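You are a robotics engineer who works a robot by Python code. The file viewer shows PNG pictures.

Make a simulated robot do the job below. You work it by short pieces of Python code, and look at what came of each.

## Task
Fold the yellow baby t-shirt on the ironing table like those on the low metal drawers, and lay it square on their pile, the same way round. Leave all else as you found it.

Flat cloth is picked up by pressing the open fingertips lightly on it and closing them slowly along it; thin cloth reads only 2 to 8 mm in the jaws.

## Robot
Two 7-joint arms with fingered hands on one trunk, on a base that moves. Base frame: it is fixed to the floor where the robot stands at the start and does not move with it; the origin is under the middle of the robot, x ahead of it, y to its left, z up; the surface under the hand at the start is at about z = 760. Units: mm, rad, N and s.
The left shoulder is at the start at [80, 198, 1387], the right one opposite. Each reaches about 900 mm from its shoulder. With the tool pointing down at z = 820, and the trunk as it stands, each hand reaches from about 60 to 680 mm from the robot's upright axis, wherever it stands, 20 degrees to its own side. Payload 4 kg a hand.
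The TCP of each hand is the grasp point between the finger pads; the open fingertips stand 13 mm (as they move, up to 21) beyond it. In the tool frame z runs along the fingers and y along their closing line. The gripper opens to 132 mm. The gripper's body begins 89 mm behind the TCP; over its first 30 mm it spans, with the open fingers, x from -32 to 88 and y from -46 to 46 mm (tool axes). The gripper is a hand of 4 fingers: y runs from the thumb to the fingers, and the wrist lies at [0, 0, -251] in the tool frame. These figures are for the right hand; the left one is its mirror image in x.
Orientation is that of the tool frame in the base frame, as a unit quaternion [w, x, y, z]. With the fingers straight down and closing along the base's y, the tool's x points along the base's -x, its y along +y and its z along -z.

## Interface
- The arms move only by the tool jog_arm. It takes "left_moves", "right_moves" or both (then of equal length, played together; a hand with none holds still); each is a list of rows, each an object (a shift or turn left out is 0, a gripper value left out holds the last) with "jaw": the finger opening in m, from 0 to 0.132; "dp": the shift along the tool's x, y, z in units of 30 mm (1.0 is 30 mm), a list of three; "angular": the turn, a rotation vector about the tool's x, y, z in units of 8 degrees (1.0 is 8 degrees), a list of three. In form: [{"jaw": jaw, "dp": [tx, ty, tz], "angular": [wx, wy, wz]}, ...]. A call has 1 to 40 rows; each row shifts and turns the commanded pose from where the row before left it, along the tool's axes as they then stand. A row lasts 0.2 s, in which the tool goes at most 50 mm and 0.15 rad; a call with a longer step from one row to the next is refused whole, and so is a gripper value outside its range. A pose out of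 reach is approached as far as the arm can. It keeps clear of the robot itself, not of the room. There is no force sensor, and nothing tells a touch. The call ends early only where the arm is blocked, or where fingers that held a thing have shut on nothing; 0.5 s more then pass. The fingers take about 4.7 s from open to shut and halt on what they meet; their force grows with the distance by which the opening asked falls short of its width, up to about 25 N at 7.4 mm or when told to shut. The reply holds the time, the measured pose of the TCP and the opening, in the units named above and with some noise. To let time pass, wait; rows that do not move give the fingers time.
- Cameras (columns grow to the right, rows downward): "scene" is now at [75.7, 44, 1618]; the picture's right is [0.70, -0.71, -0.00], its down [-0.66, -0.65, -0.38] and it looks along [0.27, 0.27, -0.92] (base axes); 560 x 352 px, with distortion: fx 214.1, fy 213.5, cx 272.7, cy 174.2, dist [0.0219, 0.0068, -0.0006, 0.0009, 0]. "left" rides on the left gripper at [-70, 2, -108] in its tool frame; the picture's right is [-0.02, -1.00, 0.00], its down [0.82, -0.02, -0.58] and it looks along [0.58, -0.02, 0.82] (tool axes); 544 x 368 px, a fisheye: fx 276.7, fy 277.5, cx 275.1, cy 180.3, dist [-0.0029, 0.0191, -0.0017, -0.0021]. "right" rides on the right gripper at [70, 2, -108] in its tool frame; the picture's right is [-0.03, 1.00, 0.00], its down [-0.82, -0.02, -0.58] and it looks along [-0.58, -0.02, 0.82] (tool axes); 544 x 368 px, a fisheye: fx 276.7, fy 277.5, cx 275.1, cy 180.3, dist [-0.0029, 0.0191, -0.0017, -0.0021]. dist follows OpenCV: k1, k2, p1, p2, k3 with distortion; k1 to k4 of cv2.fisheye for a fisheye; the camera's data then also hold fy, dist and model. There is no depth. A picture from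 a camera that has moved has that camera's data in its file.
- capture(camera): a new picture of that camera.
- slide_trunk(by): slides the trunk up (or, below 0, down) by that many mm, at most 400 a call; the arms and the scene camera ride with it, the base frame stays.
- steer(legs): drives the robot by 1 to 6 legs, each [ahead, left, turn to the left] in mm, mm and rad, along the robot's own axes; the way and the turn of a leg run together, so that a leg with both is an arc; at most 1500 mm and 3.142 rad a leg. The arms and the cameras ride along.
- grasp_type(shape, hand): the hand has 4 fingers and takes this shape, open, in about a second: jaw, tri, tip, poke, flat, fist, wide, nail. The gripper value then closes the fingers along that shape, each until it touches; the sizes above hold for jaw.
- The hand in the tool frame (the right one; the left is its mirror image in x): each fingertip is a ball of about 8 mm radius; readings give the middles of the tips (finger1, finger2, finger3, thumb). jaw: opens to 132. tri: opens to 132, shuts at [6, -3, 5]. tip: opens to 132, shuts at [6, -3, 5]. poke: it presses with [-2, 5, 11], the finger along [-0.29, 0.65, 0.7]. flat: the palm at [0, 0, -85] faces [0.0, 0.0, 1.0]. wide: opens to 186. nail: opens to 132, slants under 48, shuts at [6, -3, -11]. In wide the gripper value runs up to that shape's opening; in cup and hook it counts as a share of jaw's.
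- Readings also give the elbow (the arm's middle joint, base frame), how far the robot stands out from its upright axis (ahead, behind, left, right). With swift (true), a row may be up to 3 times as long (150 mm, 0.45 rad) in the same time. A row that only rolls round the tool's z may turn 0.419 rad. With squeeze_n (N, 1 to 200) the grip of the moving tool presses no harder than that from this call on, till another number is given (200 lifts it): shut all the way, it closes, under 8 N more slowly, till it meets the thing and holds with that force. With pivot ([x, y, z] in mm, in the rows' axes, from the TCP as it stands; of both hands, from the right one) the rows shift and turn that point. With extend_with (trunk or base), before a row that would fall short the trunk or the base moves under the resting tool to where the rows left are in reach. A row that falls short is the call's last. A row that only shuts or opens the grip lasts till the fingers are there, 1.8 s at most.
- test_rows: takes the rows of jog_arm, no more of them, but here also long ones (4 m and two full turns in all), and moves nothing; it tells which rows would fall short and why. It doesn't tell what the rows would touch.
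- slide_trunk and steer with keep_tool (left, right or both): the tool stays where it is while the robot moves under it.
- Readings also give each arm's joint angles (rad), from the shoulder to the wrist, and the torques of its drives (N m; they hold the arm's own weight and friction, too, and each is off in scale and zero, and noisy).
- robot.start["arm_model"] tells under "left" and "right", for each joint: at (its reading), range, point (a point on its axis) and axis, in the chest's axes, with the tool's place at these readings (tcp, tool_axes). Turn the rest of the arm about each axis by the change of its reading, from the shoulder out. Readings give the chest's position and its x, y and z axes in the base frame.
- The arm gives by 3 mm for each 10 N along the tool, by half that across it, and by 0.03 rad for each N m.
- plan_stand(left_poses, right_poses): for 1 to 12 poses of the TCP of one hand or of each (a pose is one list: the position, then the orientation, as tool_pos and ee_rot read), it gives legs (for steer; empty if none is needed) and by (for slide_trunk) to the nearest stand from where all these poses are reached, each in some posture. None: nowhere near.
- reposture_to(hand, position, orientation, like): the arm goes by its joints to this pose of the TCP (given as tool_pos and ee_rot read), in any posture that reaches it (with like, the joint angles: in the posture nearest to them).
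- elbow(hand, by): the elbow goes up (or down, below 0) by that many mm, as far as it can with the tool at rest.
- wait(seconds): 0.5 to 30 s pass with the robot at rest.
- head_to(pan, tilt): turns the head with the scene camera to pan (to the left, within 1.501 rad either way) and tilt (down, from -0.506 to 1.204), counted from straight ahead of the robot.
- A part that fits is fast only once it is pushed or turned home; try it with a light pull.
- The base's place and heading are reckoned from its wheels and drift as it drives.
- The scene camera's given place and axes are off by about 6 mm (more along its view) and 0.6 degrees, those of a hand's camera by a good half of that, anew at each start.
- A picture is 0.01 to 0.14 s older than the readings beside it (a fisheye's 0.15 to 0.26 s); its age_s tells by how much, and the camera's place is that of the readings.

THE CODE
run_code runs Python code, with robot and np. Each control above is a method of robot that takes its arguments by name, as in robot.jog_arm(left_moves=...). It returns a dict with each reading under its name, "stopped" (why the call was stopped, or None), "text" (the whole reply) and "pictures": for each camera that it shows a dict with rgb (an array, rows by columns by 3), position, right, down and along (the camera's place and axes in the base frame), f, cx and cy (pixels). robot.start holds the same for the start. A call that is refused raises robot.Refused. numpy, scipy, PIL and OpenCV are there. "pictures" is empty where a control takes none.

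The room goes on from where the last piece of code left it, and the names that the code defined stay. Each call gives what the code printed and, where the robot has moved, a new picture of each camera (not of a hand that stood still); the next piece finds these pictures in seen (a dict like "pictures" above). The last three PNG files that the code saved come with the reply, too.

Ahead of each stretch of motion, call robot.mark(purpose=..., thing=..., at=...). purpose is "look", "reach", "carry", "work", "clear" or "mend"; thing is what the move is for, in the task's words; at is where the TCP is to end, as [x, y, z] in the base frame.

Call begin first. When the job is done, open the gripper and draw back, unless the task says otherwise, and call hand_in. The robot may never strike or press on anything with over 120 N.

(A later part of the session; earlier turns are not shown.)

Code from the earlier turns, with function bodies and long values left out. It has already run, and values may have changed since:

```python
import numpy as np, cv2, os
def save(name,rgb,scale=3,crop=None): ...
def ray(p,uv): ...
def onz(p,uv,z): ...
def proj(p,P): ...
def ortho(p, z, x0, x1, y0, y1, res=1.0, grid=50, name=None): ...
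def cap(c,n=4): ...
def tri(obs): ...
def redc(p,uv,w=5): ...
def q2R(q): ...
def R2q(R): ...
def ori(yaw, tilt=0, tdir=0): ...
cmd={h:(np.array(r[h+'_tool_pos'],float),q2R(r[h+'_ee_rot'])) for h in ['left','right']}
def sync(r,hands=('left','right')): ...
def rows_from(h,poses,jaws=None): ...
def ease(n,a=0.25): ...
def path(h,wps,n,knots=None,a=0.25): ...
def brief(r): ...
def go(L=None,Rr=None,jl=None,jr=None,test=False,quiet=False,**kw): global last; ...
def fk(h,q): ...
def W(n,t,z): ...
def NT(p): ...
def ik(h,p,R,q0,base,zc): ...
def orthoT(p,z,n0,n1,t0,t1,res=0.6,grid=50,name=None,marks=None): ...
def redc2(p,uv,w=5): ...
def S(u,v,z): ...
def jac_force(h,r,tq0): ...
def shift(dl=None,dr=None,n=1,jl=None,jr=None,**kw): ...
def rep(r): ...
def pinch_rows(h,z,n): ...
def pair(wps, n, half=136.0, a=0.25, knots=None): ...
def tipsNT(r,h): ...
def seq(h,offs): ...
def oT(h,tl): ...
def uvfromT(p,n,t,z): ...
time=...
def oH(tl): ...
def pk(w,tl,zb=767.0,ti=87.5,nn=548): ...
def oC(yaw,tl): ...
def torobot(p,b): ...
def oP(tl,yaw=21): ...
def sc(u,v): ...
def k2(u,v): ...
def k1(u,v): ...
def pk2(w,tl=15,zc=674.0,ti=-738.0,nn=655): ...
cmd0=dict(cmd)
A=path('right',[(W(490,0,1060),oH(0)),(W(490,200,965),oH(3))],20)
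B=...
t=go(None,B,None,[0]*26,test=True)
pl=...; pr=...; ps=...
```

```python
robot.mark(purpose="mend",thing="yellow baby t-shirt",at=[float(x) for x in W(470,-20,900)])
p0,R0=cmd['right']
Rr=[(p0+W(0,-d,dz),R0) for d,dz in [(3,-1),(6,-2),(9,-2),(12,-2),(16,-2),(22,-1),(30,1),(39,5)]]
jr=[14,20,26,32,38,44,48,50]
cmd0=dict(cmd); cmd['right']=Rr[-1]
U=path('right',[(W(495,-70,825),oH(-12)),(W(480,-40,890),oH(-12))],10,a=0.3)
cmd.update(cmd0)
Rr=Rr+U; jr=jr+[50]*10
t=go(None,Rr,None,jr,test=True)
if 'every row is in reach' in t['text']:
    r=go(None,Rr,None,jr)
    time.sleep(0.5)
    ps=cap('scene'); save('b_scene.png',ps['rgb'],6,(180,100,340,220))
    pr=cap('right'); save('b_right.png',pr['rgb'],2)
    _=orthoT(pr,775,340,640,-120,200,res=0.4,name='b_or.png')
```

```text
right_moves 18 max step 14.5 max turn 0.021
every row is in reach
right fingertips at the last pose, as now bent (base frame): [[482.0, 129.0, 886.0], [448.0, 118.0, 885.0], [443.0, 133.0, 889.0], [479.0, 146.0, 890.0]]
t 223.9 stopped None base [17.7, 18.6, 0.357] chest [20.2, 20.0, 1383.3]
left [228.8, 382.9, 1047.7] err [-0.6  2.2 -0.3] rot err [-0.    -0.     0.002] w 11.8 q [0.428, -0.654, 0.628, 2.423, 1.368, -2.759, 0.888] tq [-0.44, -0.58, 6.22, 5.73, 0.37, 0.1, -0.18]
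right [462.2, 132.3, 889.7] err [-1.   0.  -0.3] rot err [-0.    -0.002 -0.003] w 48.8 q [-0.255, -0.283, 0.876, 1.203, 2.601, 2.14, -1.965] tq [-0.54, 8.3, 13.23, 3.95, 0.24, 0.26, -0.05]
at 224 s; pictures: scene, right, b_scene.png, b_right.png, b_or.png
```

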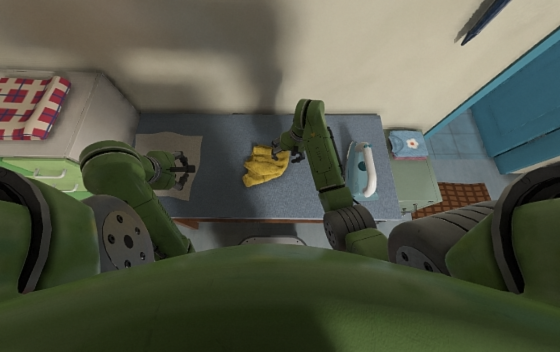

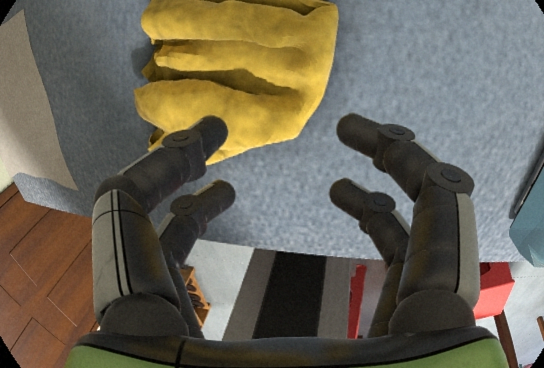

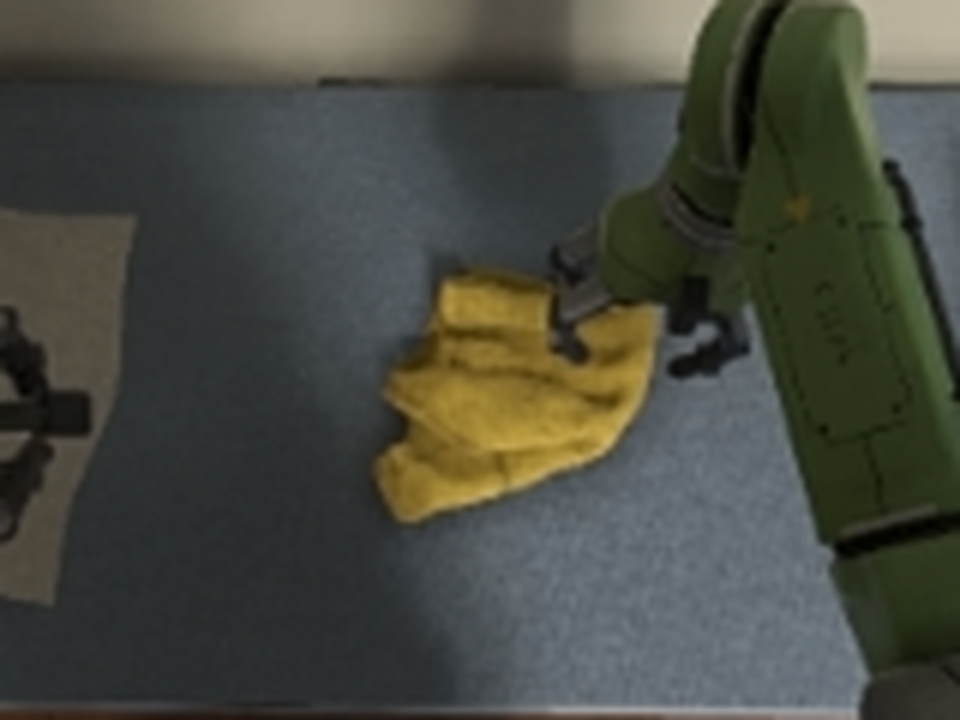

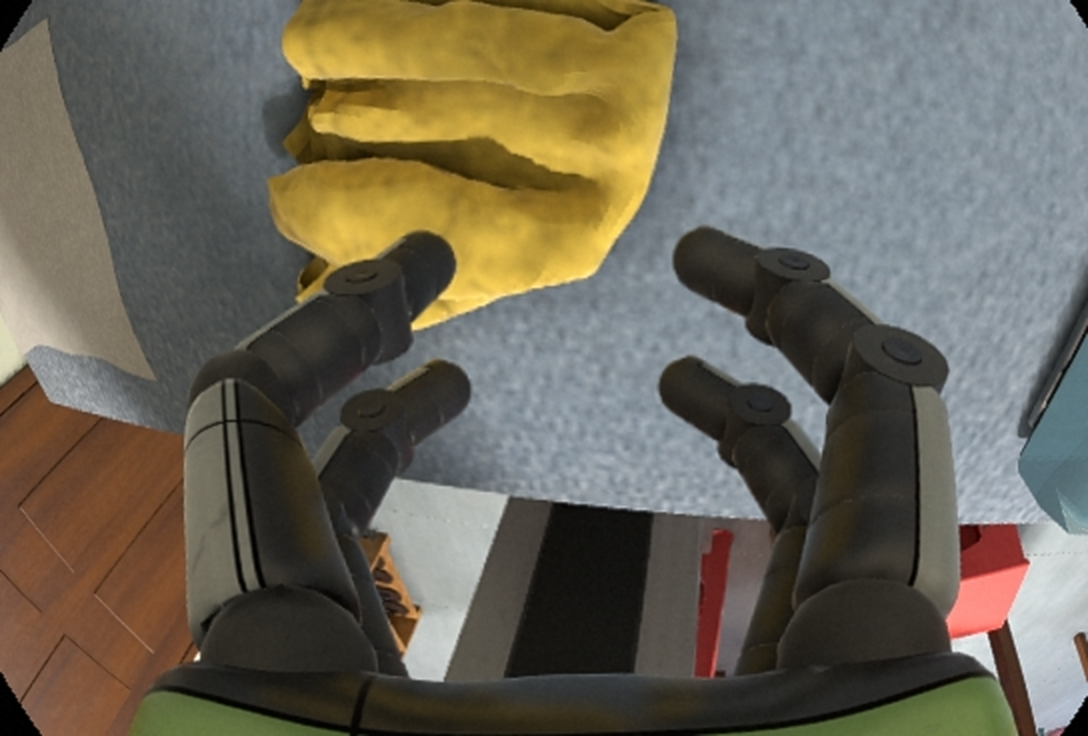

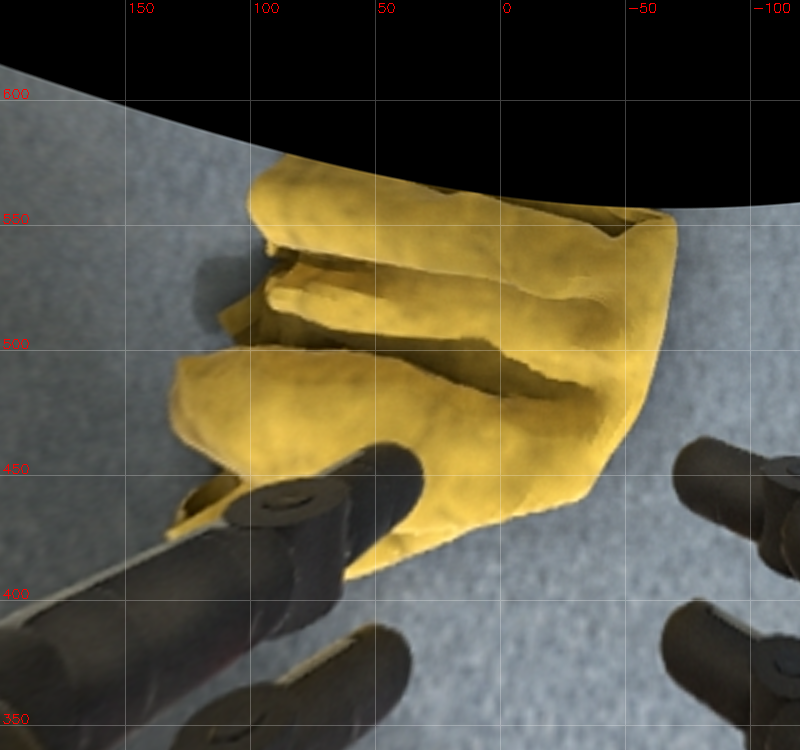

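```python
print([ (j['range']) for j in robot.start['arm_model']['left']['joints']] if 'joints' in robot.start['arm_model']['left'] else robot.start['arm_model']['left'])
for tl in [10,20,30]:
    L=path('left',[(W(430,270,960),ori(20.7,tl,160)),(W(480,215,850),ori(110.7,tl,110.7))],28,a=0.2)
    t=go(L,None,list(np.linspace(12,60,28)),None,test=True)
```

```text
{'at': [0.80163, -0.66549, 1.35595, 1.30463, 1.102, -2.64662, 1.87134], 'range': [[-1.8675, 1.8675], [-1.15192, 2.16421], [-0.45379, 1.65806], [0.03491, 2.56563], [-2.86234, 2.86234], [-2.86234, 2.86234], [-3.00197, 3.00197]], 'point': [[77.2, 195.7, 100.6], [77.4, 195.8, 0.5], [5.5, 121.5, -131.8], [99.4, 218.4, -238.0], [171.6, 293.0, -230.4], [303.0, 428.7, -144.6], [303.2, 429.0, -214.6]], 'axis': [[-0.0019, -0.0012, 1.0], [0.7185, -0.6955, 0.0005], [0.7185, -0.6955, 0.0005], [0.7185, -0.6955, 0.0005], [-0.6331, -0.6543, -0.4137], [-0.2581, -0.8287, 0.4966], [-0.0028, -0.0034, 1.0]], 'slides': [False, False, False, False, False, False, False], 'tcp': [303.7, 429.6, -396.0], 'tool_axes': [[-1.0, 0.0004, -0.0027], [0.0004, 1.0, 0.0034], [0.0028, 0.0034, -1.0]]}
left_moves 28 max step 12.1 max turn 0.138
left hand would fall short: row 23, 24, 25, 26, 27 (row 23: joint 3, 7 at its end (1 is at the shoulder); short by 11.0 mm and 0.122 rad; another posture of the arm reaches the last pose; with extend_with the robot looks for a place from which the rows are in reach)
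left fingertips at the last pose, as now bent (base frame): [[354.0, 383.0, 842.0], [366.0, 350.0, 848.0], [392.0, 360.0, 848.0], [380.0, 393.0, 842.0]]
left_moves 28 max step 12.0 max turn 0.141
left hand would fall short: row 24, 25, 26, 27 (row 24: joint 3, 7 at its end (1 is at the shoulder); short by 9.0 mm and 0.105 rad; another posture of the arm reaches the last pose; with extend_with the robot looks for a place from which the rows are in reach)
left fingertips at the last pose, as now bent (base frame): [[354.0, 381.0, 839.0], [366.0, 350.0, 851.0], [392.0, 360.0, 851.0], [380.0, 391.0, 839.0]]
left_moves 28 max step 11.8 max turn 0.146
left hand would fall short: row 25, 26, 27 (row 25: joint 3, 4, 7 at its end (1 is at the shoulder); short by 6.0 mm and 0.07 rad; another posture of the arm reaches the last pose; with extend_with the robot looks for a place from which the rows are in reach)
left fingertips at the last pose, as now bent (base frame): [[355.0, 379.0, 836.0], [366.0, 350.0, 854.0], [392.0, 360.0, 854.0], [381.0, 389.0, 836.0]]
at 224 s; pictures: scene
```

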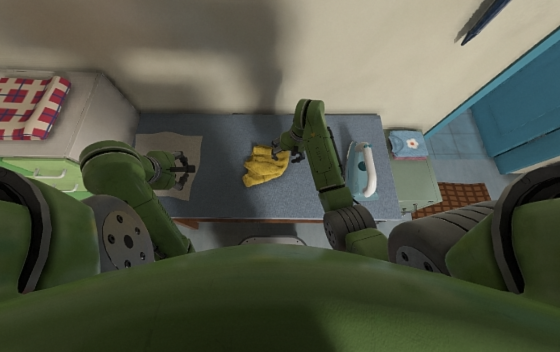

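```python
for tl in [10,20,30]:
    L=path('left',[(W(430,270,960),ori(-159.3,tl,160)),(W(480,215,850),ori(110.7,tl,110.7))],28,a=0.2)
    t=go(L,None,list(np.linspace(12,60,28)),None,test=True)
```

```text
left_moves 28 max step 12.1 max turn 0.136
every row is in reach
left fingertips at the last pose, as now bent (base frame): [[353.0, 383.0, 842.0], [366.0, 350.0, 848.0], [392.0, 360.0, 848.0], [380.0, 393.0, 842.0]]
left_moves 28 max step 12.1 max turn 0.134
every row is in reach
left fingertips at the last pose, as now bent (base frame): [[354.0, 382.0, 839.0], [366.0, 350.0, 851.0], [393.0, 360.0, 851.0], [381.0, 392.0, 839.0]]
left_moves 28 max step 12.2 max turn 0.133
every row is in reach
left fingertips at the last pose, as now bent (base frame): [[355.0, 379.0, 836.0], [366.0, 350.0, 854.0], [392.0, 360.0, 854.0], [381.0, 389.0, 836.0]]
at 224 s; pictures: scene
```

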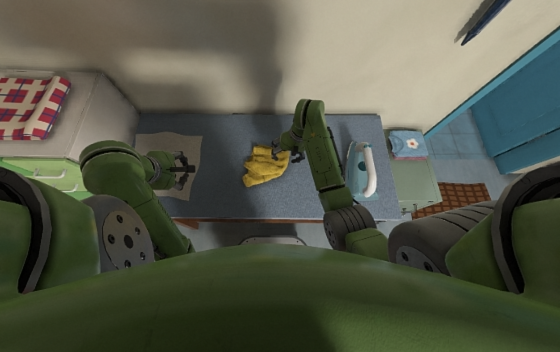

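```python
robot.mark(purpose="mend",thing="yellow baby t-shirt",at=[float(x) for x in W(485,195,835)])
L=path('left',[(W(430,265,955),ori(-159.3,20,160)),(W(485,195,835),ori(110.7,20,110.7))],28,a=0.2)
jl=list(np.linspace(12,90,28))
t=go(L,None,jl,None,test=True)
if 'every row is in reach' in t['text']:
    r=go(L,None,jl,None)
    time.sleep(0.5)
    pl=cap('left'); save('b_left.png',pl['rgb'],4,(130,70,420,280))
    ps=cap('scene',8); save('b_scene.png',ps['rgb'],8,(210,120,320,210))
    pr=cap('right'); save('b_right.png',pr['rgb'],4,(100,0,380,200))
```

```text
left_moves 28 max step 13.9 max turn 0.134
every row is in reach
left fingertips at the last pose, as now bent (base frame): [[366.0, 365.0, 824.0], [378.0, 333.0, 836.0], [404.0, 343.0, 836.0], [392.0, 375.0, 824.0]]
t 230.1 stopped None base [17.7, 18.6, 0.357] chest [21.1, 20.6, 1386.6]
left [384.1, 355.5, 834.4] err [-0.7  1.7 -0.6] rot err [-0.003 -0.    -0.   ] w 89.5 q [0.199, 0.134, -0.012, 1.609, 1.157, -2.243, -2.466] tq [-0.93, 8.97, 8.11, 6.83, 0.57, 0.07, -0.27]
right [462.0, 132.5, 890.2] err [-1.2  0.2  0.2] rot err [ 0.002 -0.003 -0.003] w 48.8 q [-0.255, -0.265, 0.827, 1.241, 2.597, 2.149, -1.967] tq [-0.37, 8.28, 13.73, 3.79, 0.19, 0.19, 0.02]
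at 230 s; pictures: scene, left, b_left.png, b_scene.png, b_right.png
```

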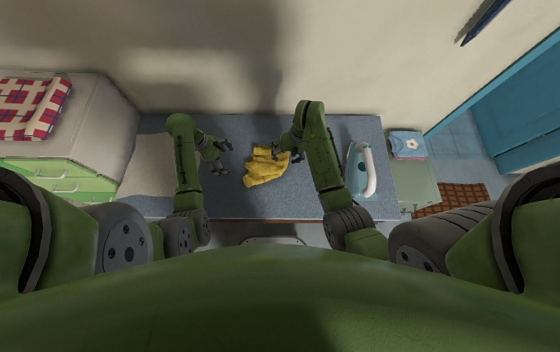

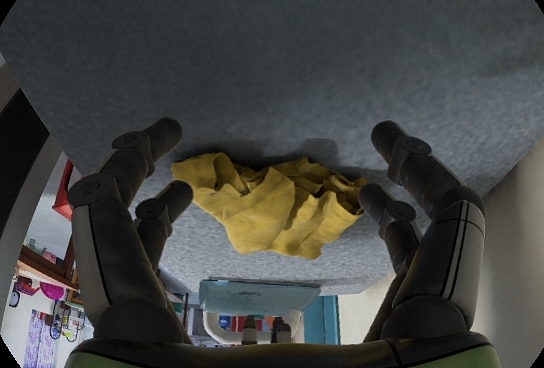

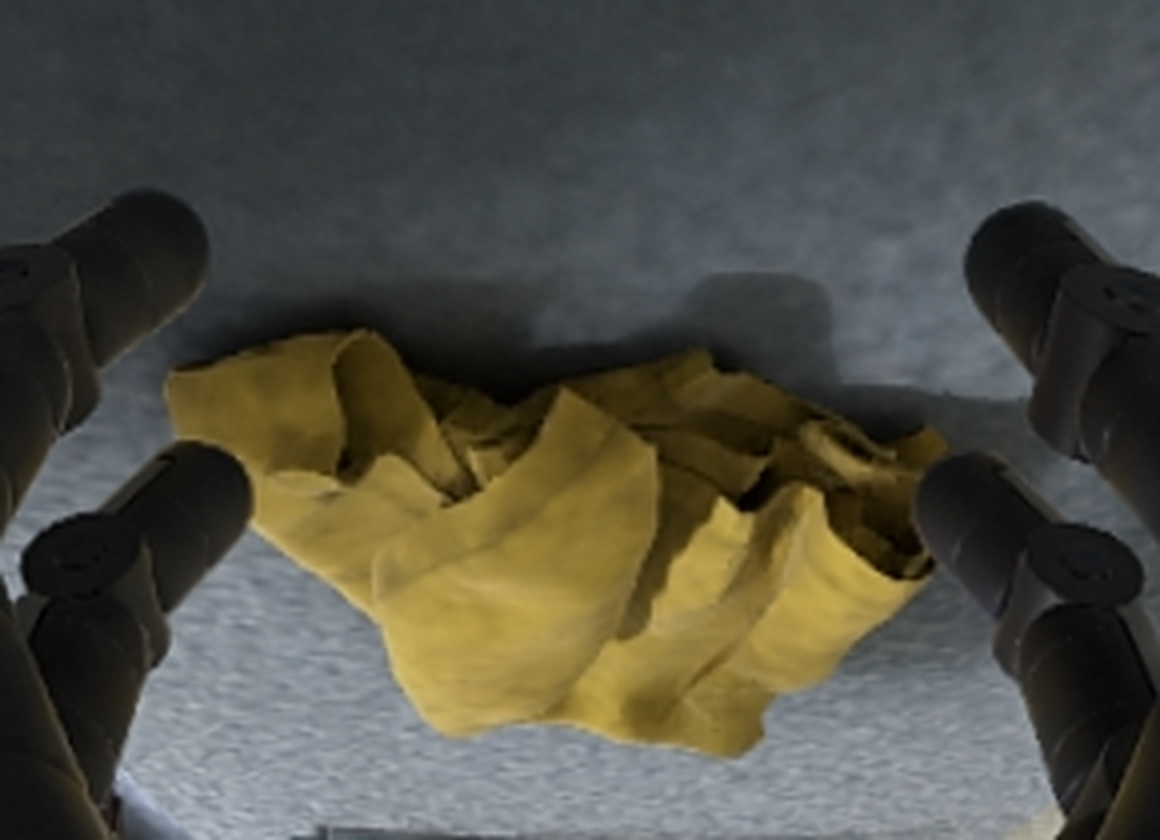

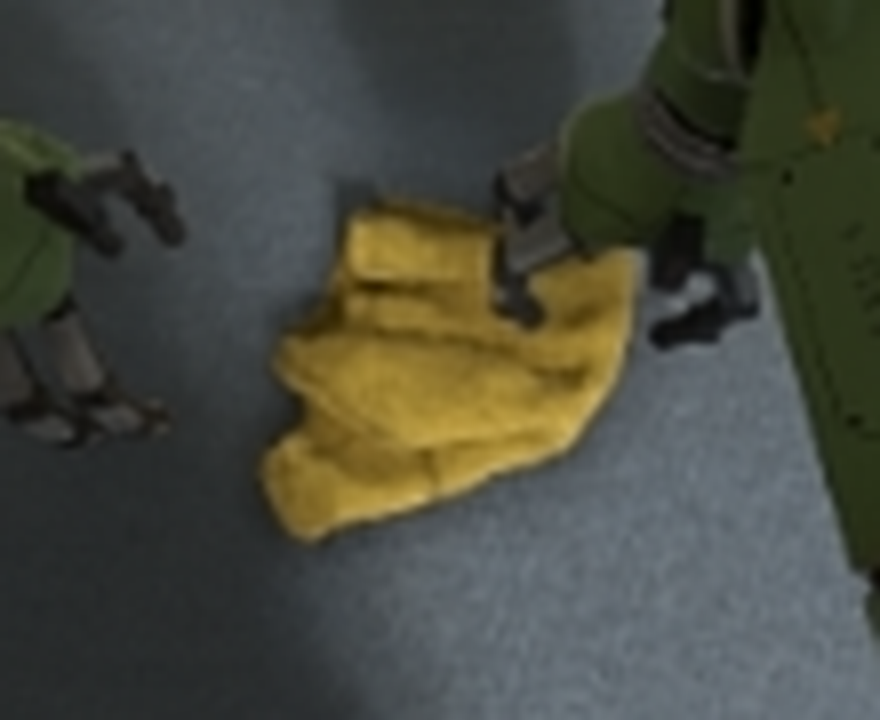

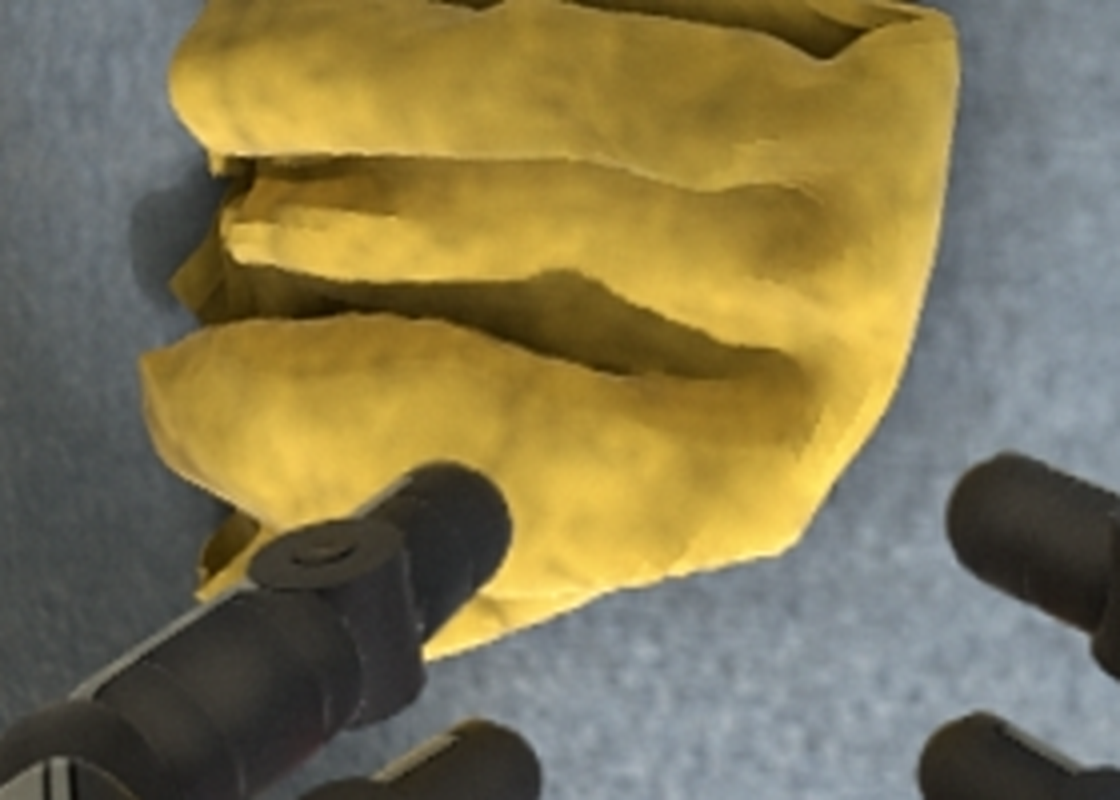

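```python
pl=cap('left',10)
im=pl['rgb'][135:275,160:380].astype(float)
im=(255*(im/255)**0.7).clip(0,255)
save('c_left.png',im[::-1,::-1],6)
# candidate matches left(uv from 4x crop at 130,70) / right (4x crop at 100,0)
def Lp(x,y): return (130+x/4,70+y/4)
def Rp(x,y): return (100+x/4,y/4)
for nm,a,b in [('near lobe tip',Lp(563,388),Rp(142,357)),('collar far tip',Lp(707,352),Rp(172,285)),('mid ridge',Lp(724,497),Rp(225,240)),('far lobe corner',Lp(805,485),Rp(213,168)),('near shoulder',Lp(368,330),Rp(197,600)),('fold near',Lp(455,738),Rp(795,548)),('fold far',Lp(735,757),Rp(955,20))]:
    o=tri([(pl,a),(pr,b)])
    P=o[0] if isinstance(o,tuple) else o
    print(nm,NT(P).round(0),round(P[2]),o[1] if isinstance(o,tuple) else '')
```

```text
near lobe tip [490. 125.] 777 [7.3, 7.3]
collar far tip [512. 120.] 765 [0.3, 0.3]
mid ridge [521.  88.] 780 [1.8, 1.8]
far lobe corner [539.  89.] 778 [0.9, 0.9]
near shoulder [435. 131.] 774 [9.1, 9.1]
fold near [450. -39.] 795 [0.4, 0.4]
fold far [549. -72.] 789 [3.8, 3.8]
at 230 s; pictures: c_left.png
```

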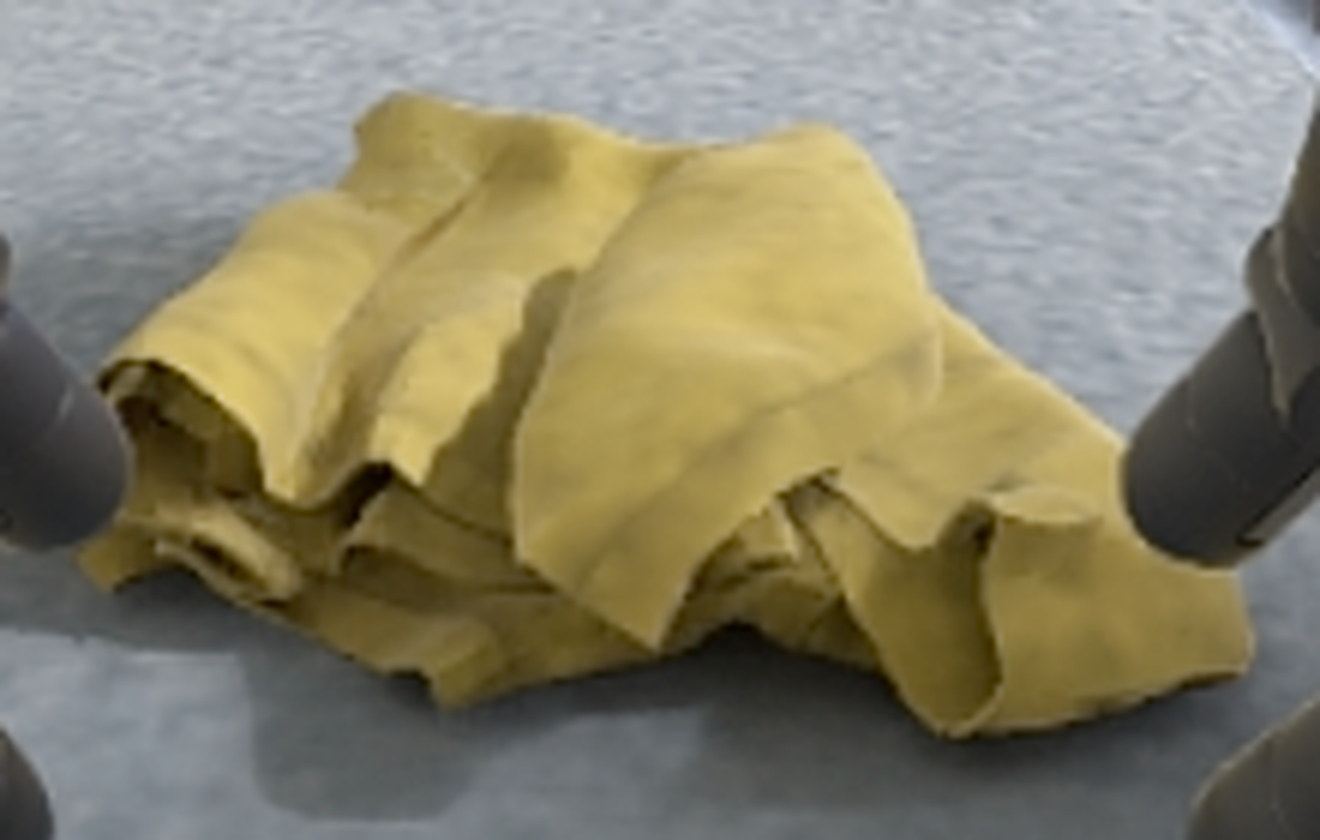

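```python
def oL(tl,tdir=125,yaw=110.7): return ori(yaw,tl,tdir)
cmd0=dict(cmd)
for (tl,td,rt) in [(20,125,0),(25,140,5),(25,125,8)]:
    cmd.update(cmd0)
    L=path('left',[(W(440,85,840),oL(tl,td))],14); Rr=path('right',[(W(562,55,850),ori(110.7,rt,20.7))],14)
    cmd['left']=L[-1]; cmd['right']=Rr[-1]
    L2=path('left',[(W(445,65,785),oL(tl,td))],4); R2=path('right',[(W(560,60,783),None)],4)
    cmd['left']=L2[-1]; cmd['right']=R2[-1]
    L3=path('left',[(W(425,40,870),None),(W(415,-60,920),None),(W(410,-170,860),None),(W(410,-215,785),None)],20); R3=path('right',[(W(570,40,870),None),(W(580,-60,920),None),(W(580,-170,860),None),(W(580,-215,785),None)],20)
    cmd.update(cmd0)
    print(tl,td,rt); t=go(L+L2+L3,Rr+R2+R3,[50]*38,[50]*38,test=True)
```

```text
20 125 0
left_moves 38 max step 29.8 max turn 0.008
right_moves 38 max step 30.2 max turn 0.139
left hand would fall short: row 34, 35, 37 (row 34: the arm would meet the other arm; short by 6.0 mm and 0.0 rad; another posture of the arm reaches the last pose; with extend_with the robot looks for a place from which the rows are in reach)
left fingertips at the last pose, as now bent (base frame): [[406.0, -59.0, 770.0], [418.0, -91.0, 781.0], [516.0, -52.0, 790.0], [504.0, -20.0, 779.0]]
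right fingertips at the last pose, as now bent (base frame): [[594.0, -25.0, 780.0], [581.0, 9.0, 780.0], [642.0, 32.0, 780.0], [656.0, -1.0, 780.0]]
25 140 5
left_moves 38 max step 29.8 max turn 0.02
right_moves 38 max step 30.2 max turn 0.14
every row is in reach
left fingertips at the last pose, as now bent (base frame): [[409.0, -60.0, 763.0], [419.0, -92.0, 776.0], [515.0, -52.0, 797.0], [504.0, -19.0, 785.0]]
right fingertips at the last pose, as now bent (base frame): [[594.0, -25.0, 783.0], [581.0, 9.0, 783.0], [641.0, 32.0, 778.0], [655.0, -2.0, 778.0]]
25 125 8
left_moves 38 max step 29.8 max turn 0.012
right_moves 38 max step 30.2 max turn 0.141
right hand would fall short: row 18 (row 18: the arm is stretched; short by 8.0 mm and 0.0 rad; another posture of the arm reaches the last pose; with extend_with the robot looks for a place from which the rows are in reach)
left fingertips at the last pose, as now bent (base frame): [[407.0, -61.0, 768.0], [418.0, -91.0, 782.0], [516.0, -52.0, 793.0], [505.0, -21.0, 779.0]]
right fingertips at the last pose, as now bent (base frame): [[593.0, -25.0, 785.0], [581.0, 9.0, 785.0], [641.0, 32.0, 776.0], [655.0, -2.0, 776.0]]
at 230 s; pictures: scene
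```

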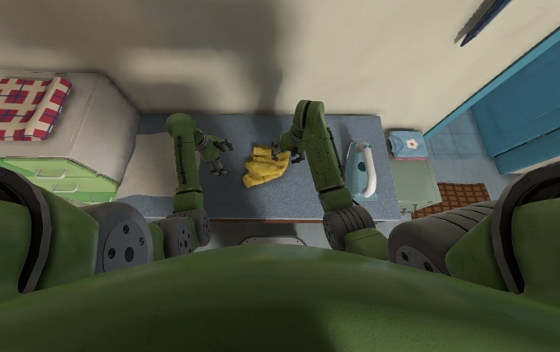

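```python
cmd.update(cmd0)
robot.mark(purpose="mend",thing="yellow baby t-shirt",at=[float(x) for x in W(560,60,783)])
L=path('left',[(W(440,95,838),oL(24,130))],14); Rr=path('right',[(W(560,55,845),ori(110.7,0,20.7))],14)
jl=list(np.linspace(90,52,14)); jr=[52]*14
t=go(L,Rr,jl,jr,test=True)
if 'every row is in reach' in t['text']:
    r=go(L,Rr,jl,jr)
    time.sleep(0.5)
    pl2=cap('left',8); pr2=cap('right',8)
    def gam(a,g=0.75): return (255*(a.astype(float)/255)**g).clip(0,255)
    save('b_left.png',gam(pl2['rgb']),3,(100,0,460,300))
    save('b_right.png',gam(pr2['rgb']),3,(100,0,460,300))
    ps=cap('scene',8); save('b_scene.png',ps['rgb'],6,(190,90,340,220))
```

```text
left_moves 14 max step 10.0 max turn 0.013
right_moves 14 max step 12.0 max turn 0.139
every row is in reach
left fingertips at the last pose, as now bent (base frame): [[325.0, 240.0, 819.0], [336.0, 209.0, 833.0], [434.0, 249.0, 846.0], [423.0, 280.0, 833.0]]
right fingertips at the last pose, as now bent (base frame): [[479.0, 221.0, 840.0], [466.0, 255.0, 840.0], [527.0, 278.0, 840.0], [541.0, 244.0, 840.0]]
t 233.8 stopped None base [17.7, 18.6, 0.357] chest [21.4, 21.1, 1386.6]
left [378.3, 246.8, 837.5] err [ 0.3  2.4 -0.5] rot err [ 0.003  0.007 -0.002] w 52.5 q [-0.051, -0.124, 0.003, 1.874, 1.007, -1.932, -2.424] tq [-0.93, 5.32, 6.66, 7.04, 0.6, 0.19, -0.2]
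right [503.2, 249.9, 845.2] err [-1.2  0.5  0.2] rot err [-0.002 -0.003  0.006] w 51.1 q [-0.496, 0.412, 0.342, 0.813, 2.525, 1.902, -0.124] tq [-1.14, 15.26, 14.55, 3.79, -0.03, 0.19, -0.01]
at 234 s; pictures: scene, right, left, b_left.png, b_right.png, b_scene.png
```

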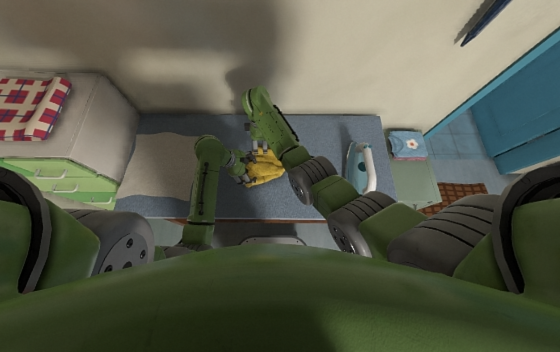

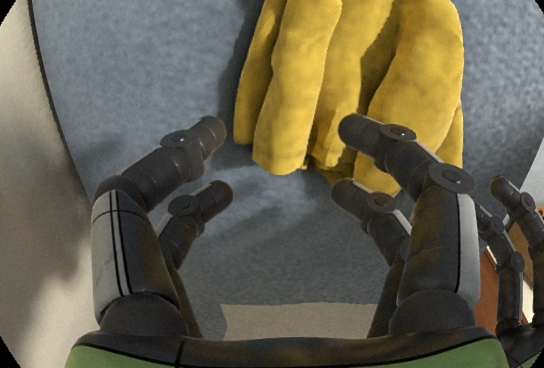

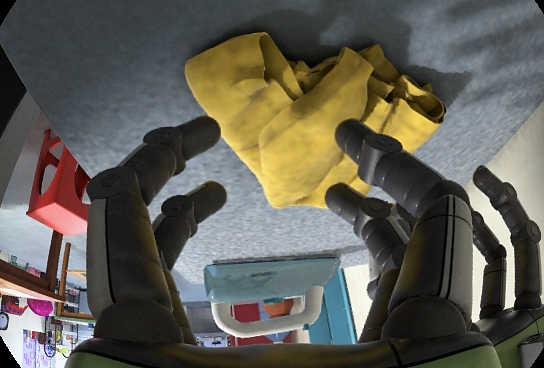

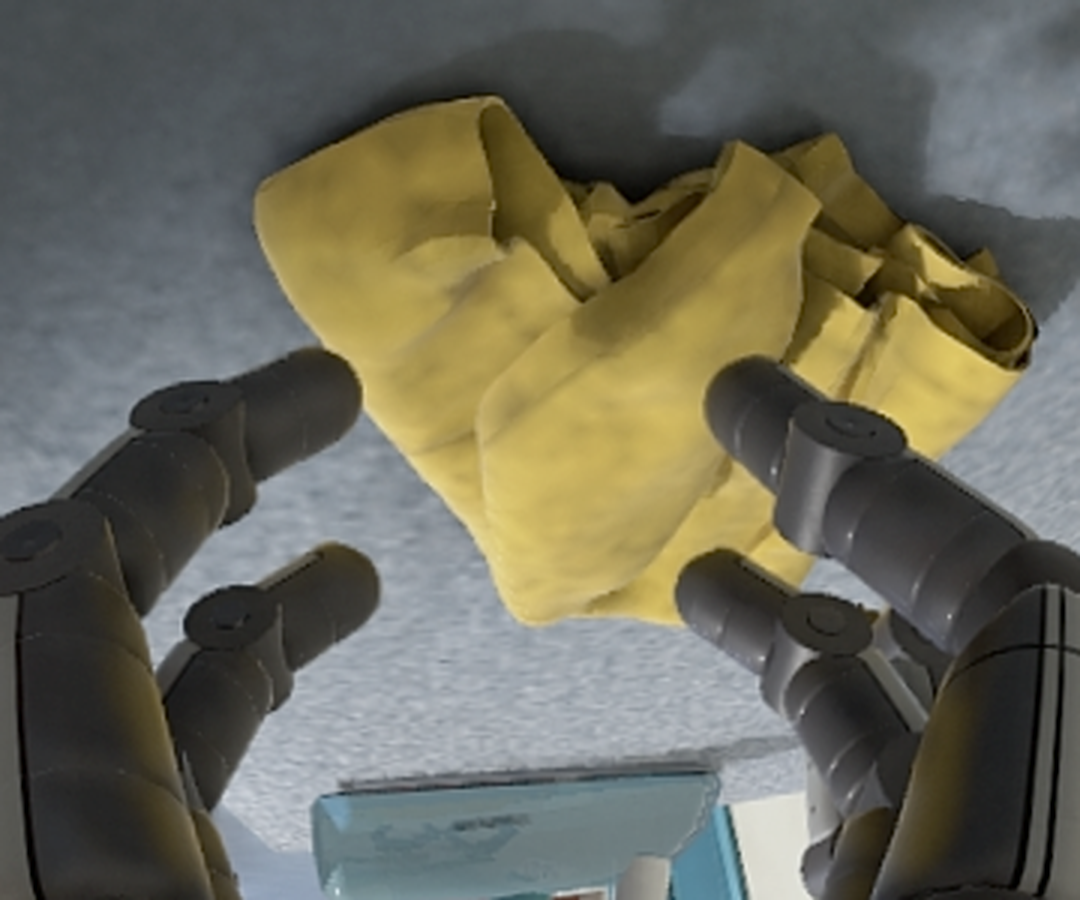

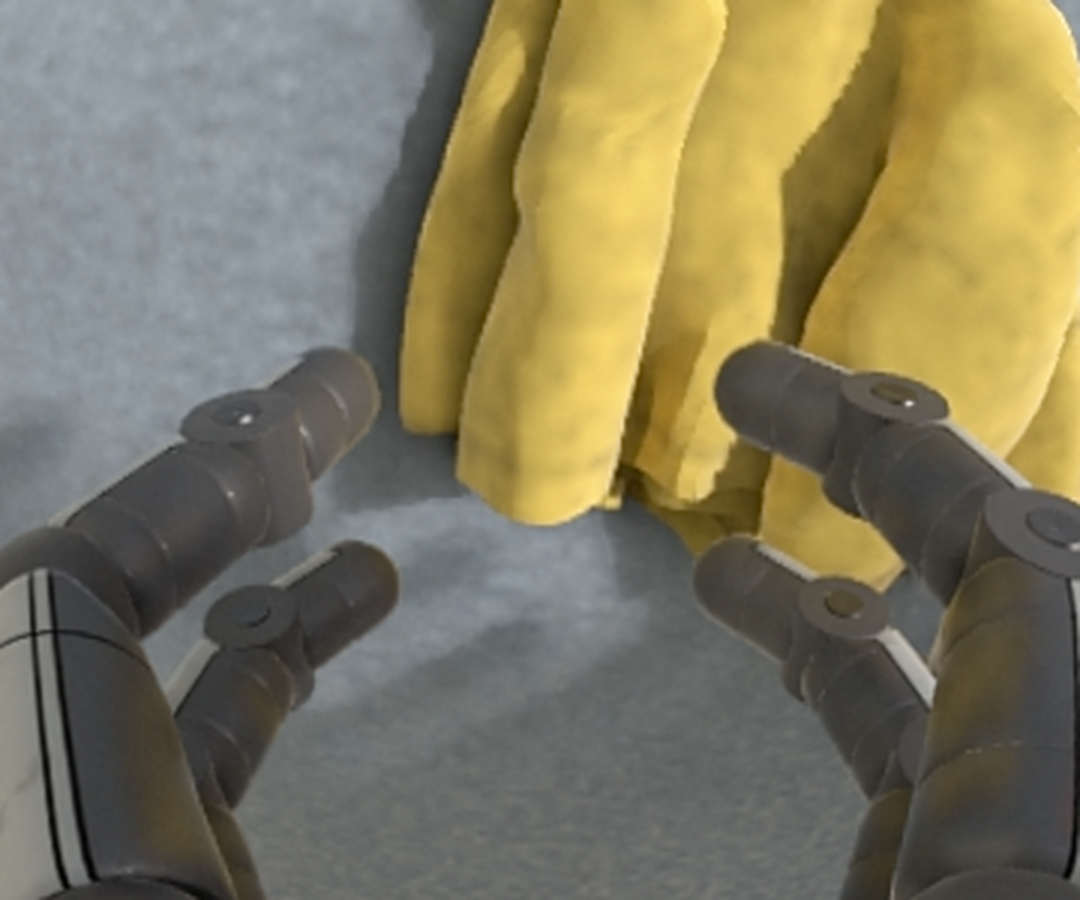

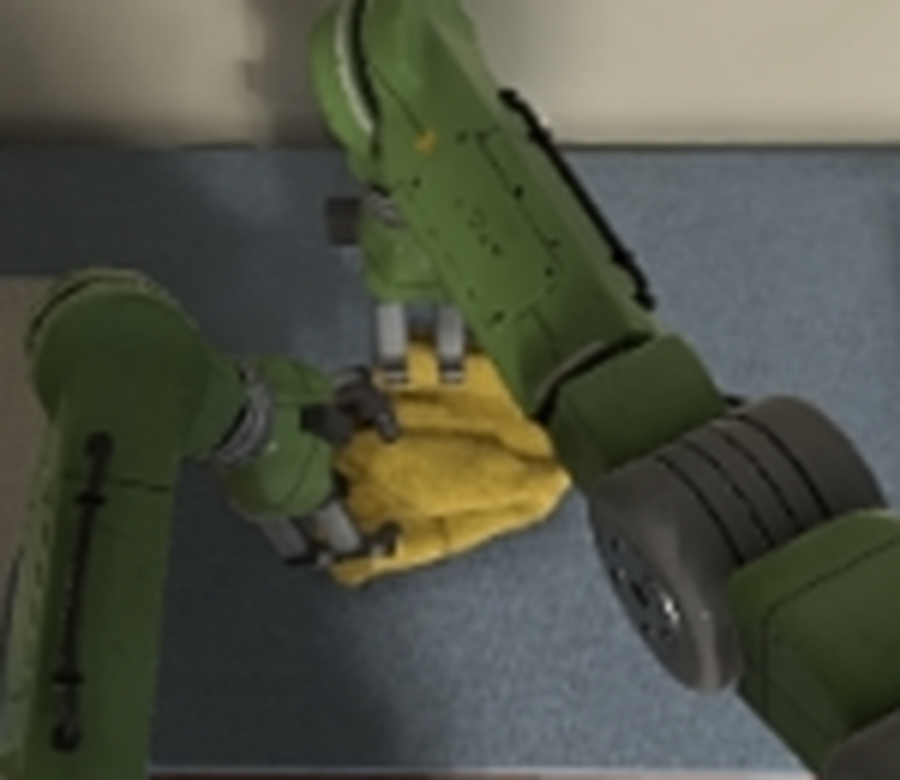

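```python
def C3(x,y): return (100+x/3,y/3)
def T(nm,obs):
    o=tri(obs); P=o[0]; print(nm,NT(P).round(0),round(P[2]),o[1]); return P
T('near tip',[(pl,Lp(563,388)),(pl2,C3(735,142))])
T('band corner',[(pl,Lp(657,448)),(pl2,C3(820,207))])
T('band corner3',[(pl,Lp(657,448)),(pl2,C3(820,207)),(pr,Rp(142,357))])
T('hem near end',[(pl,Lp(375,575)),(pl2,C3(482,405))])
T('roll outer',[(pl,Lp(932,570)),(pl2,C3(1030,360))])
T('roll outer r',[(pl2,C3(1030,360)),(pr2,C3(500,515))])
T('roll inner',[(pl,Lp(805,485)),(pl2,C3(890,295)),(pr,Rp(213,168))])
T('roll inner r',[(pl2,C3(890,295)),(pr2,C3(612,505))])
T('sh neck',[(pl,Lp(368,330)),(pl2,C3(490,98))])
T('sh outer',[(pl,Lp(168,375)),(pl2,C3(257,192))])
T('chest far corner',[(pl2,C3(985,250)),(pr2,C3(405,430))])
T('mid ridge',[(pl2,C3(865,310)),(pr2,C3(705,497))])
_=orthoT(pr2,785,420,620,-40,150,res=0.25,grid=20,name='b_or.png')
_=orthoT(pl2,790,370,600,-60,150,res=0.25,grid=20,name='b_ol.png')
_=orthoT(ps,785,370,600,-60,150,res=0.25,grid=20,name='b_os.png')
```

```text
near tip [483. 129.] 783 [0.8, 0.8]
band corner [501. 119.] 789 [0.1, 0.1]
band corner3 [501. 117.] 787 [0.4, 1.8, 2.1]
hem near end [439.  70.] 792 [0.5, 0.5]
roll outer [565.  89.] 800 [0.1, 0.1]
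roll outer r [567.  87.] 797 [1.0, 1.0]
roll inner [538.  88.] 777 [0.4, 2.5, 2.2]
roll inner r [536.  92.] 781 [3.8, 3.8]
sh neck [442. 128.] 767 [0.7, 0.7]
sh outer [395. 112.] 767 [0.6, 0.6]
chest far corner [589.  84.] 750 [5.4, 5.4]
mid ridge [520.  90.] 787 [2.9, 2.9]
at 234 s; pictures: b_or.png, b_ol.png, b_os.png
```

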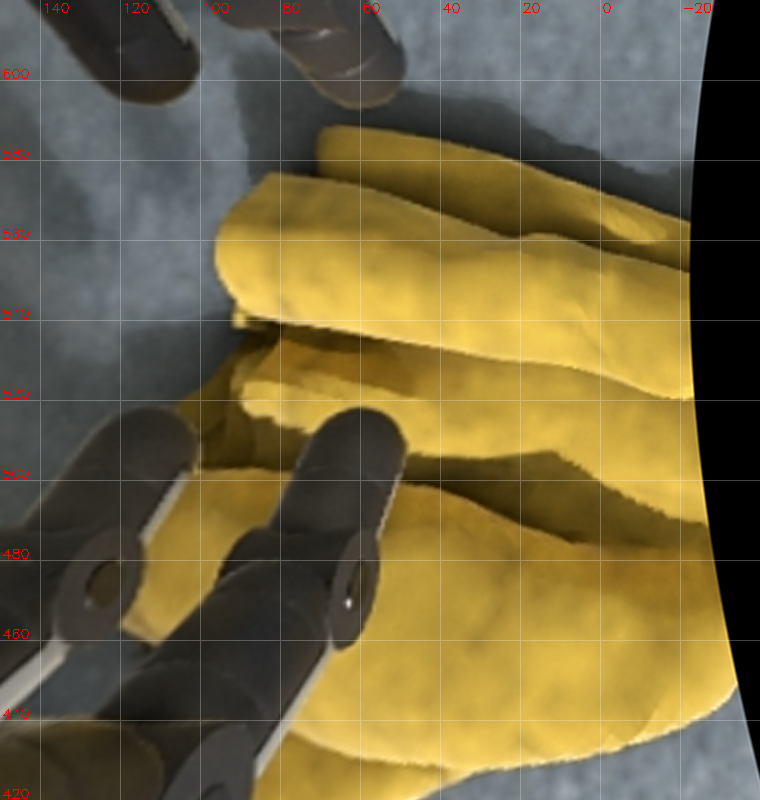

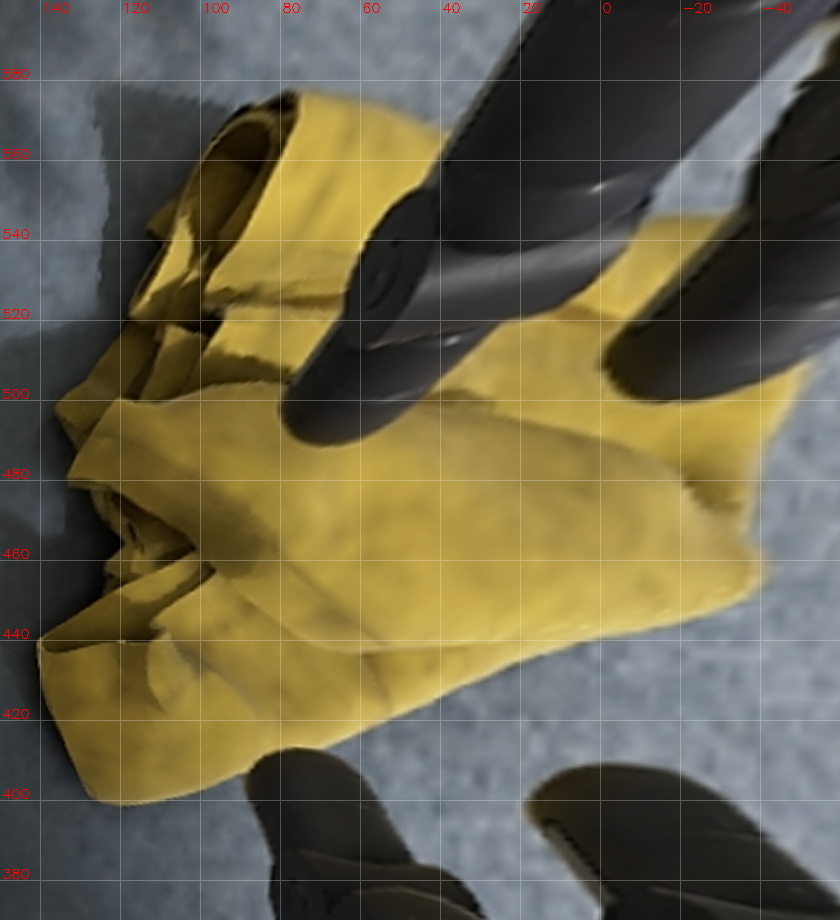

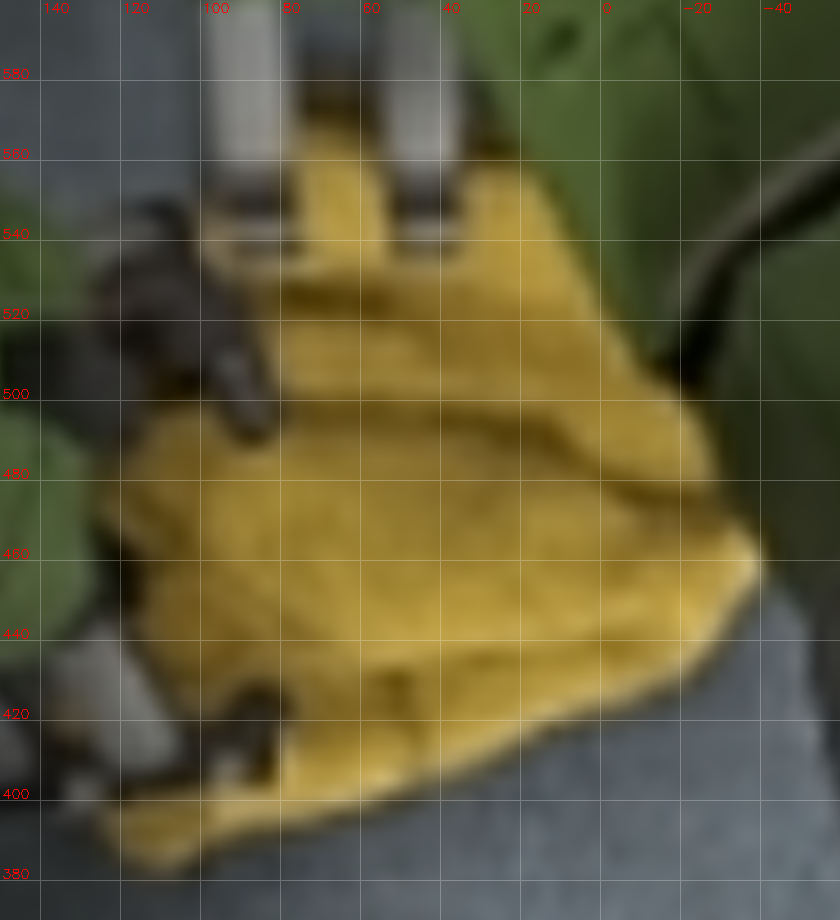

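```python
robot.mark(purpose="mend",thing="yellow baby t-shirt",at=[float(x) for x in W(484,96,792)])
gl=(W(484,96,792),oL(18,112))
L=path('left',[(W(478,104,825),oL(20,116)),gl],10)
jl=list(np.linspace(52,42,10))
t=go(L,None,jl,None,test=True)
if 'every row is in reach' in t['text']:
    r=go(L,None,jl,None)
    print(tipsNT(r,'left').round(0))
    time.sleep(0.5)
    pl3=cap('left',6); pr3=cap('right',6)
    save('b_left.png',gam(pl3['rgb']),3,(100,0,460,300))
    save('b_right.png',gam(pr3['rgb']),3,(184,0,544,300))
```

```text
left_moves 10 max step 11.4 max turn 0.027
every row is in reach
left fingertips at the last pose, as now bent (base frame): [[382.0, 265.0, 780.0], [394.0, 233.0, 792.0], [457.0, 257.0, 793.0], [445.0, 289.0, 782.0]]
t 236.3 stopped None base [17.7, 18.6, 0.357] chest [21.8, 21.1, 1386.6]
left [419.1, 262.5, 791.8] err [ 0.3  1.6 -0.2] rot err [-0.003 -0.003  0.006] w 40.7 q [-0.086, 0.124, -0.045, 1.532, 0.93, -1.911, -2.428] tq [-0.77, 8.21, 7.9, 7.57, 0.4, 0.24, -0.26]
right [503.2, 249.8, 845.3] err [-1.2  0.4  0.3] rot err [-0.002 -0.003  0.006] w 51.1 q [-0.496, 0.41, 0.344, 0.817, 2.524, 1.904, -0.124] tq [-1.29, 15.71, 14.18, 4.03, 0.0, 0.2, -0.01]
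[[458. 112. 781.]
 [458.  79. 792.]
 [513.  79. 793.]
 [512. 114. 781.]]
at 236 s; pictures: scene, left, b_left.png, b_right.png
```

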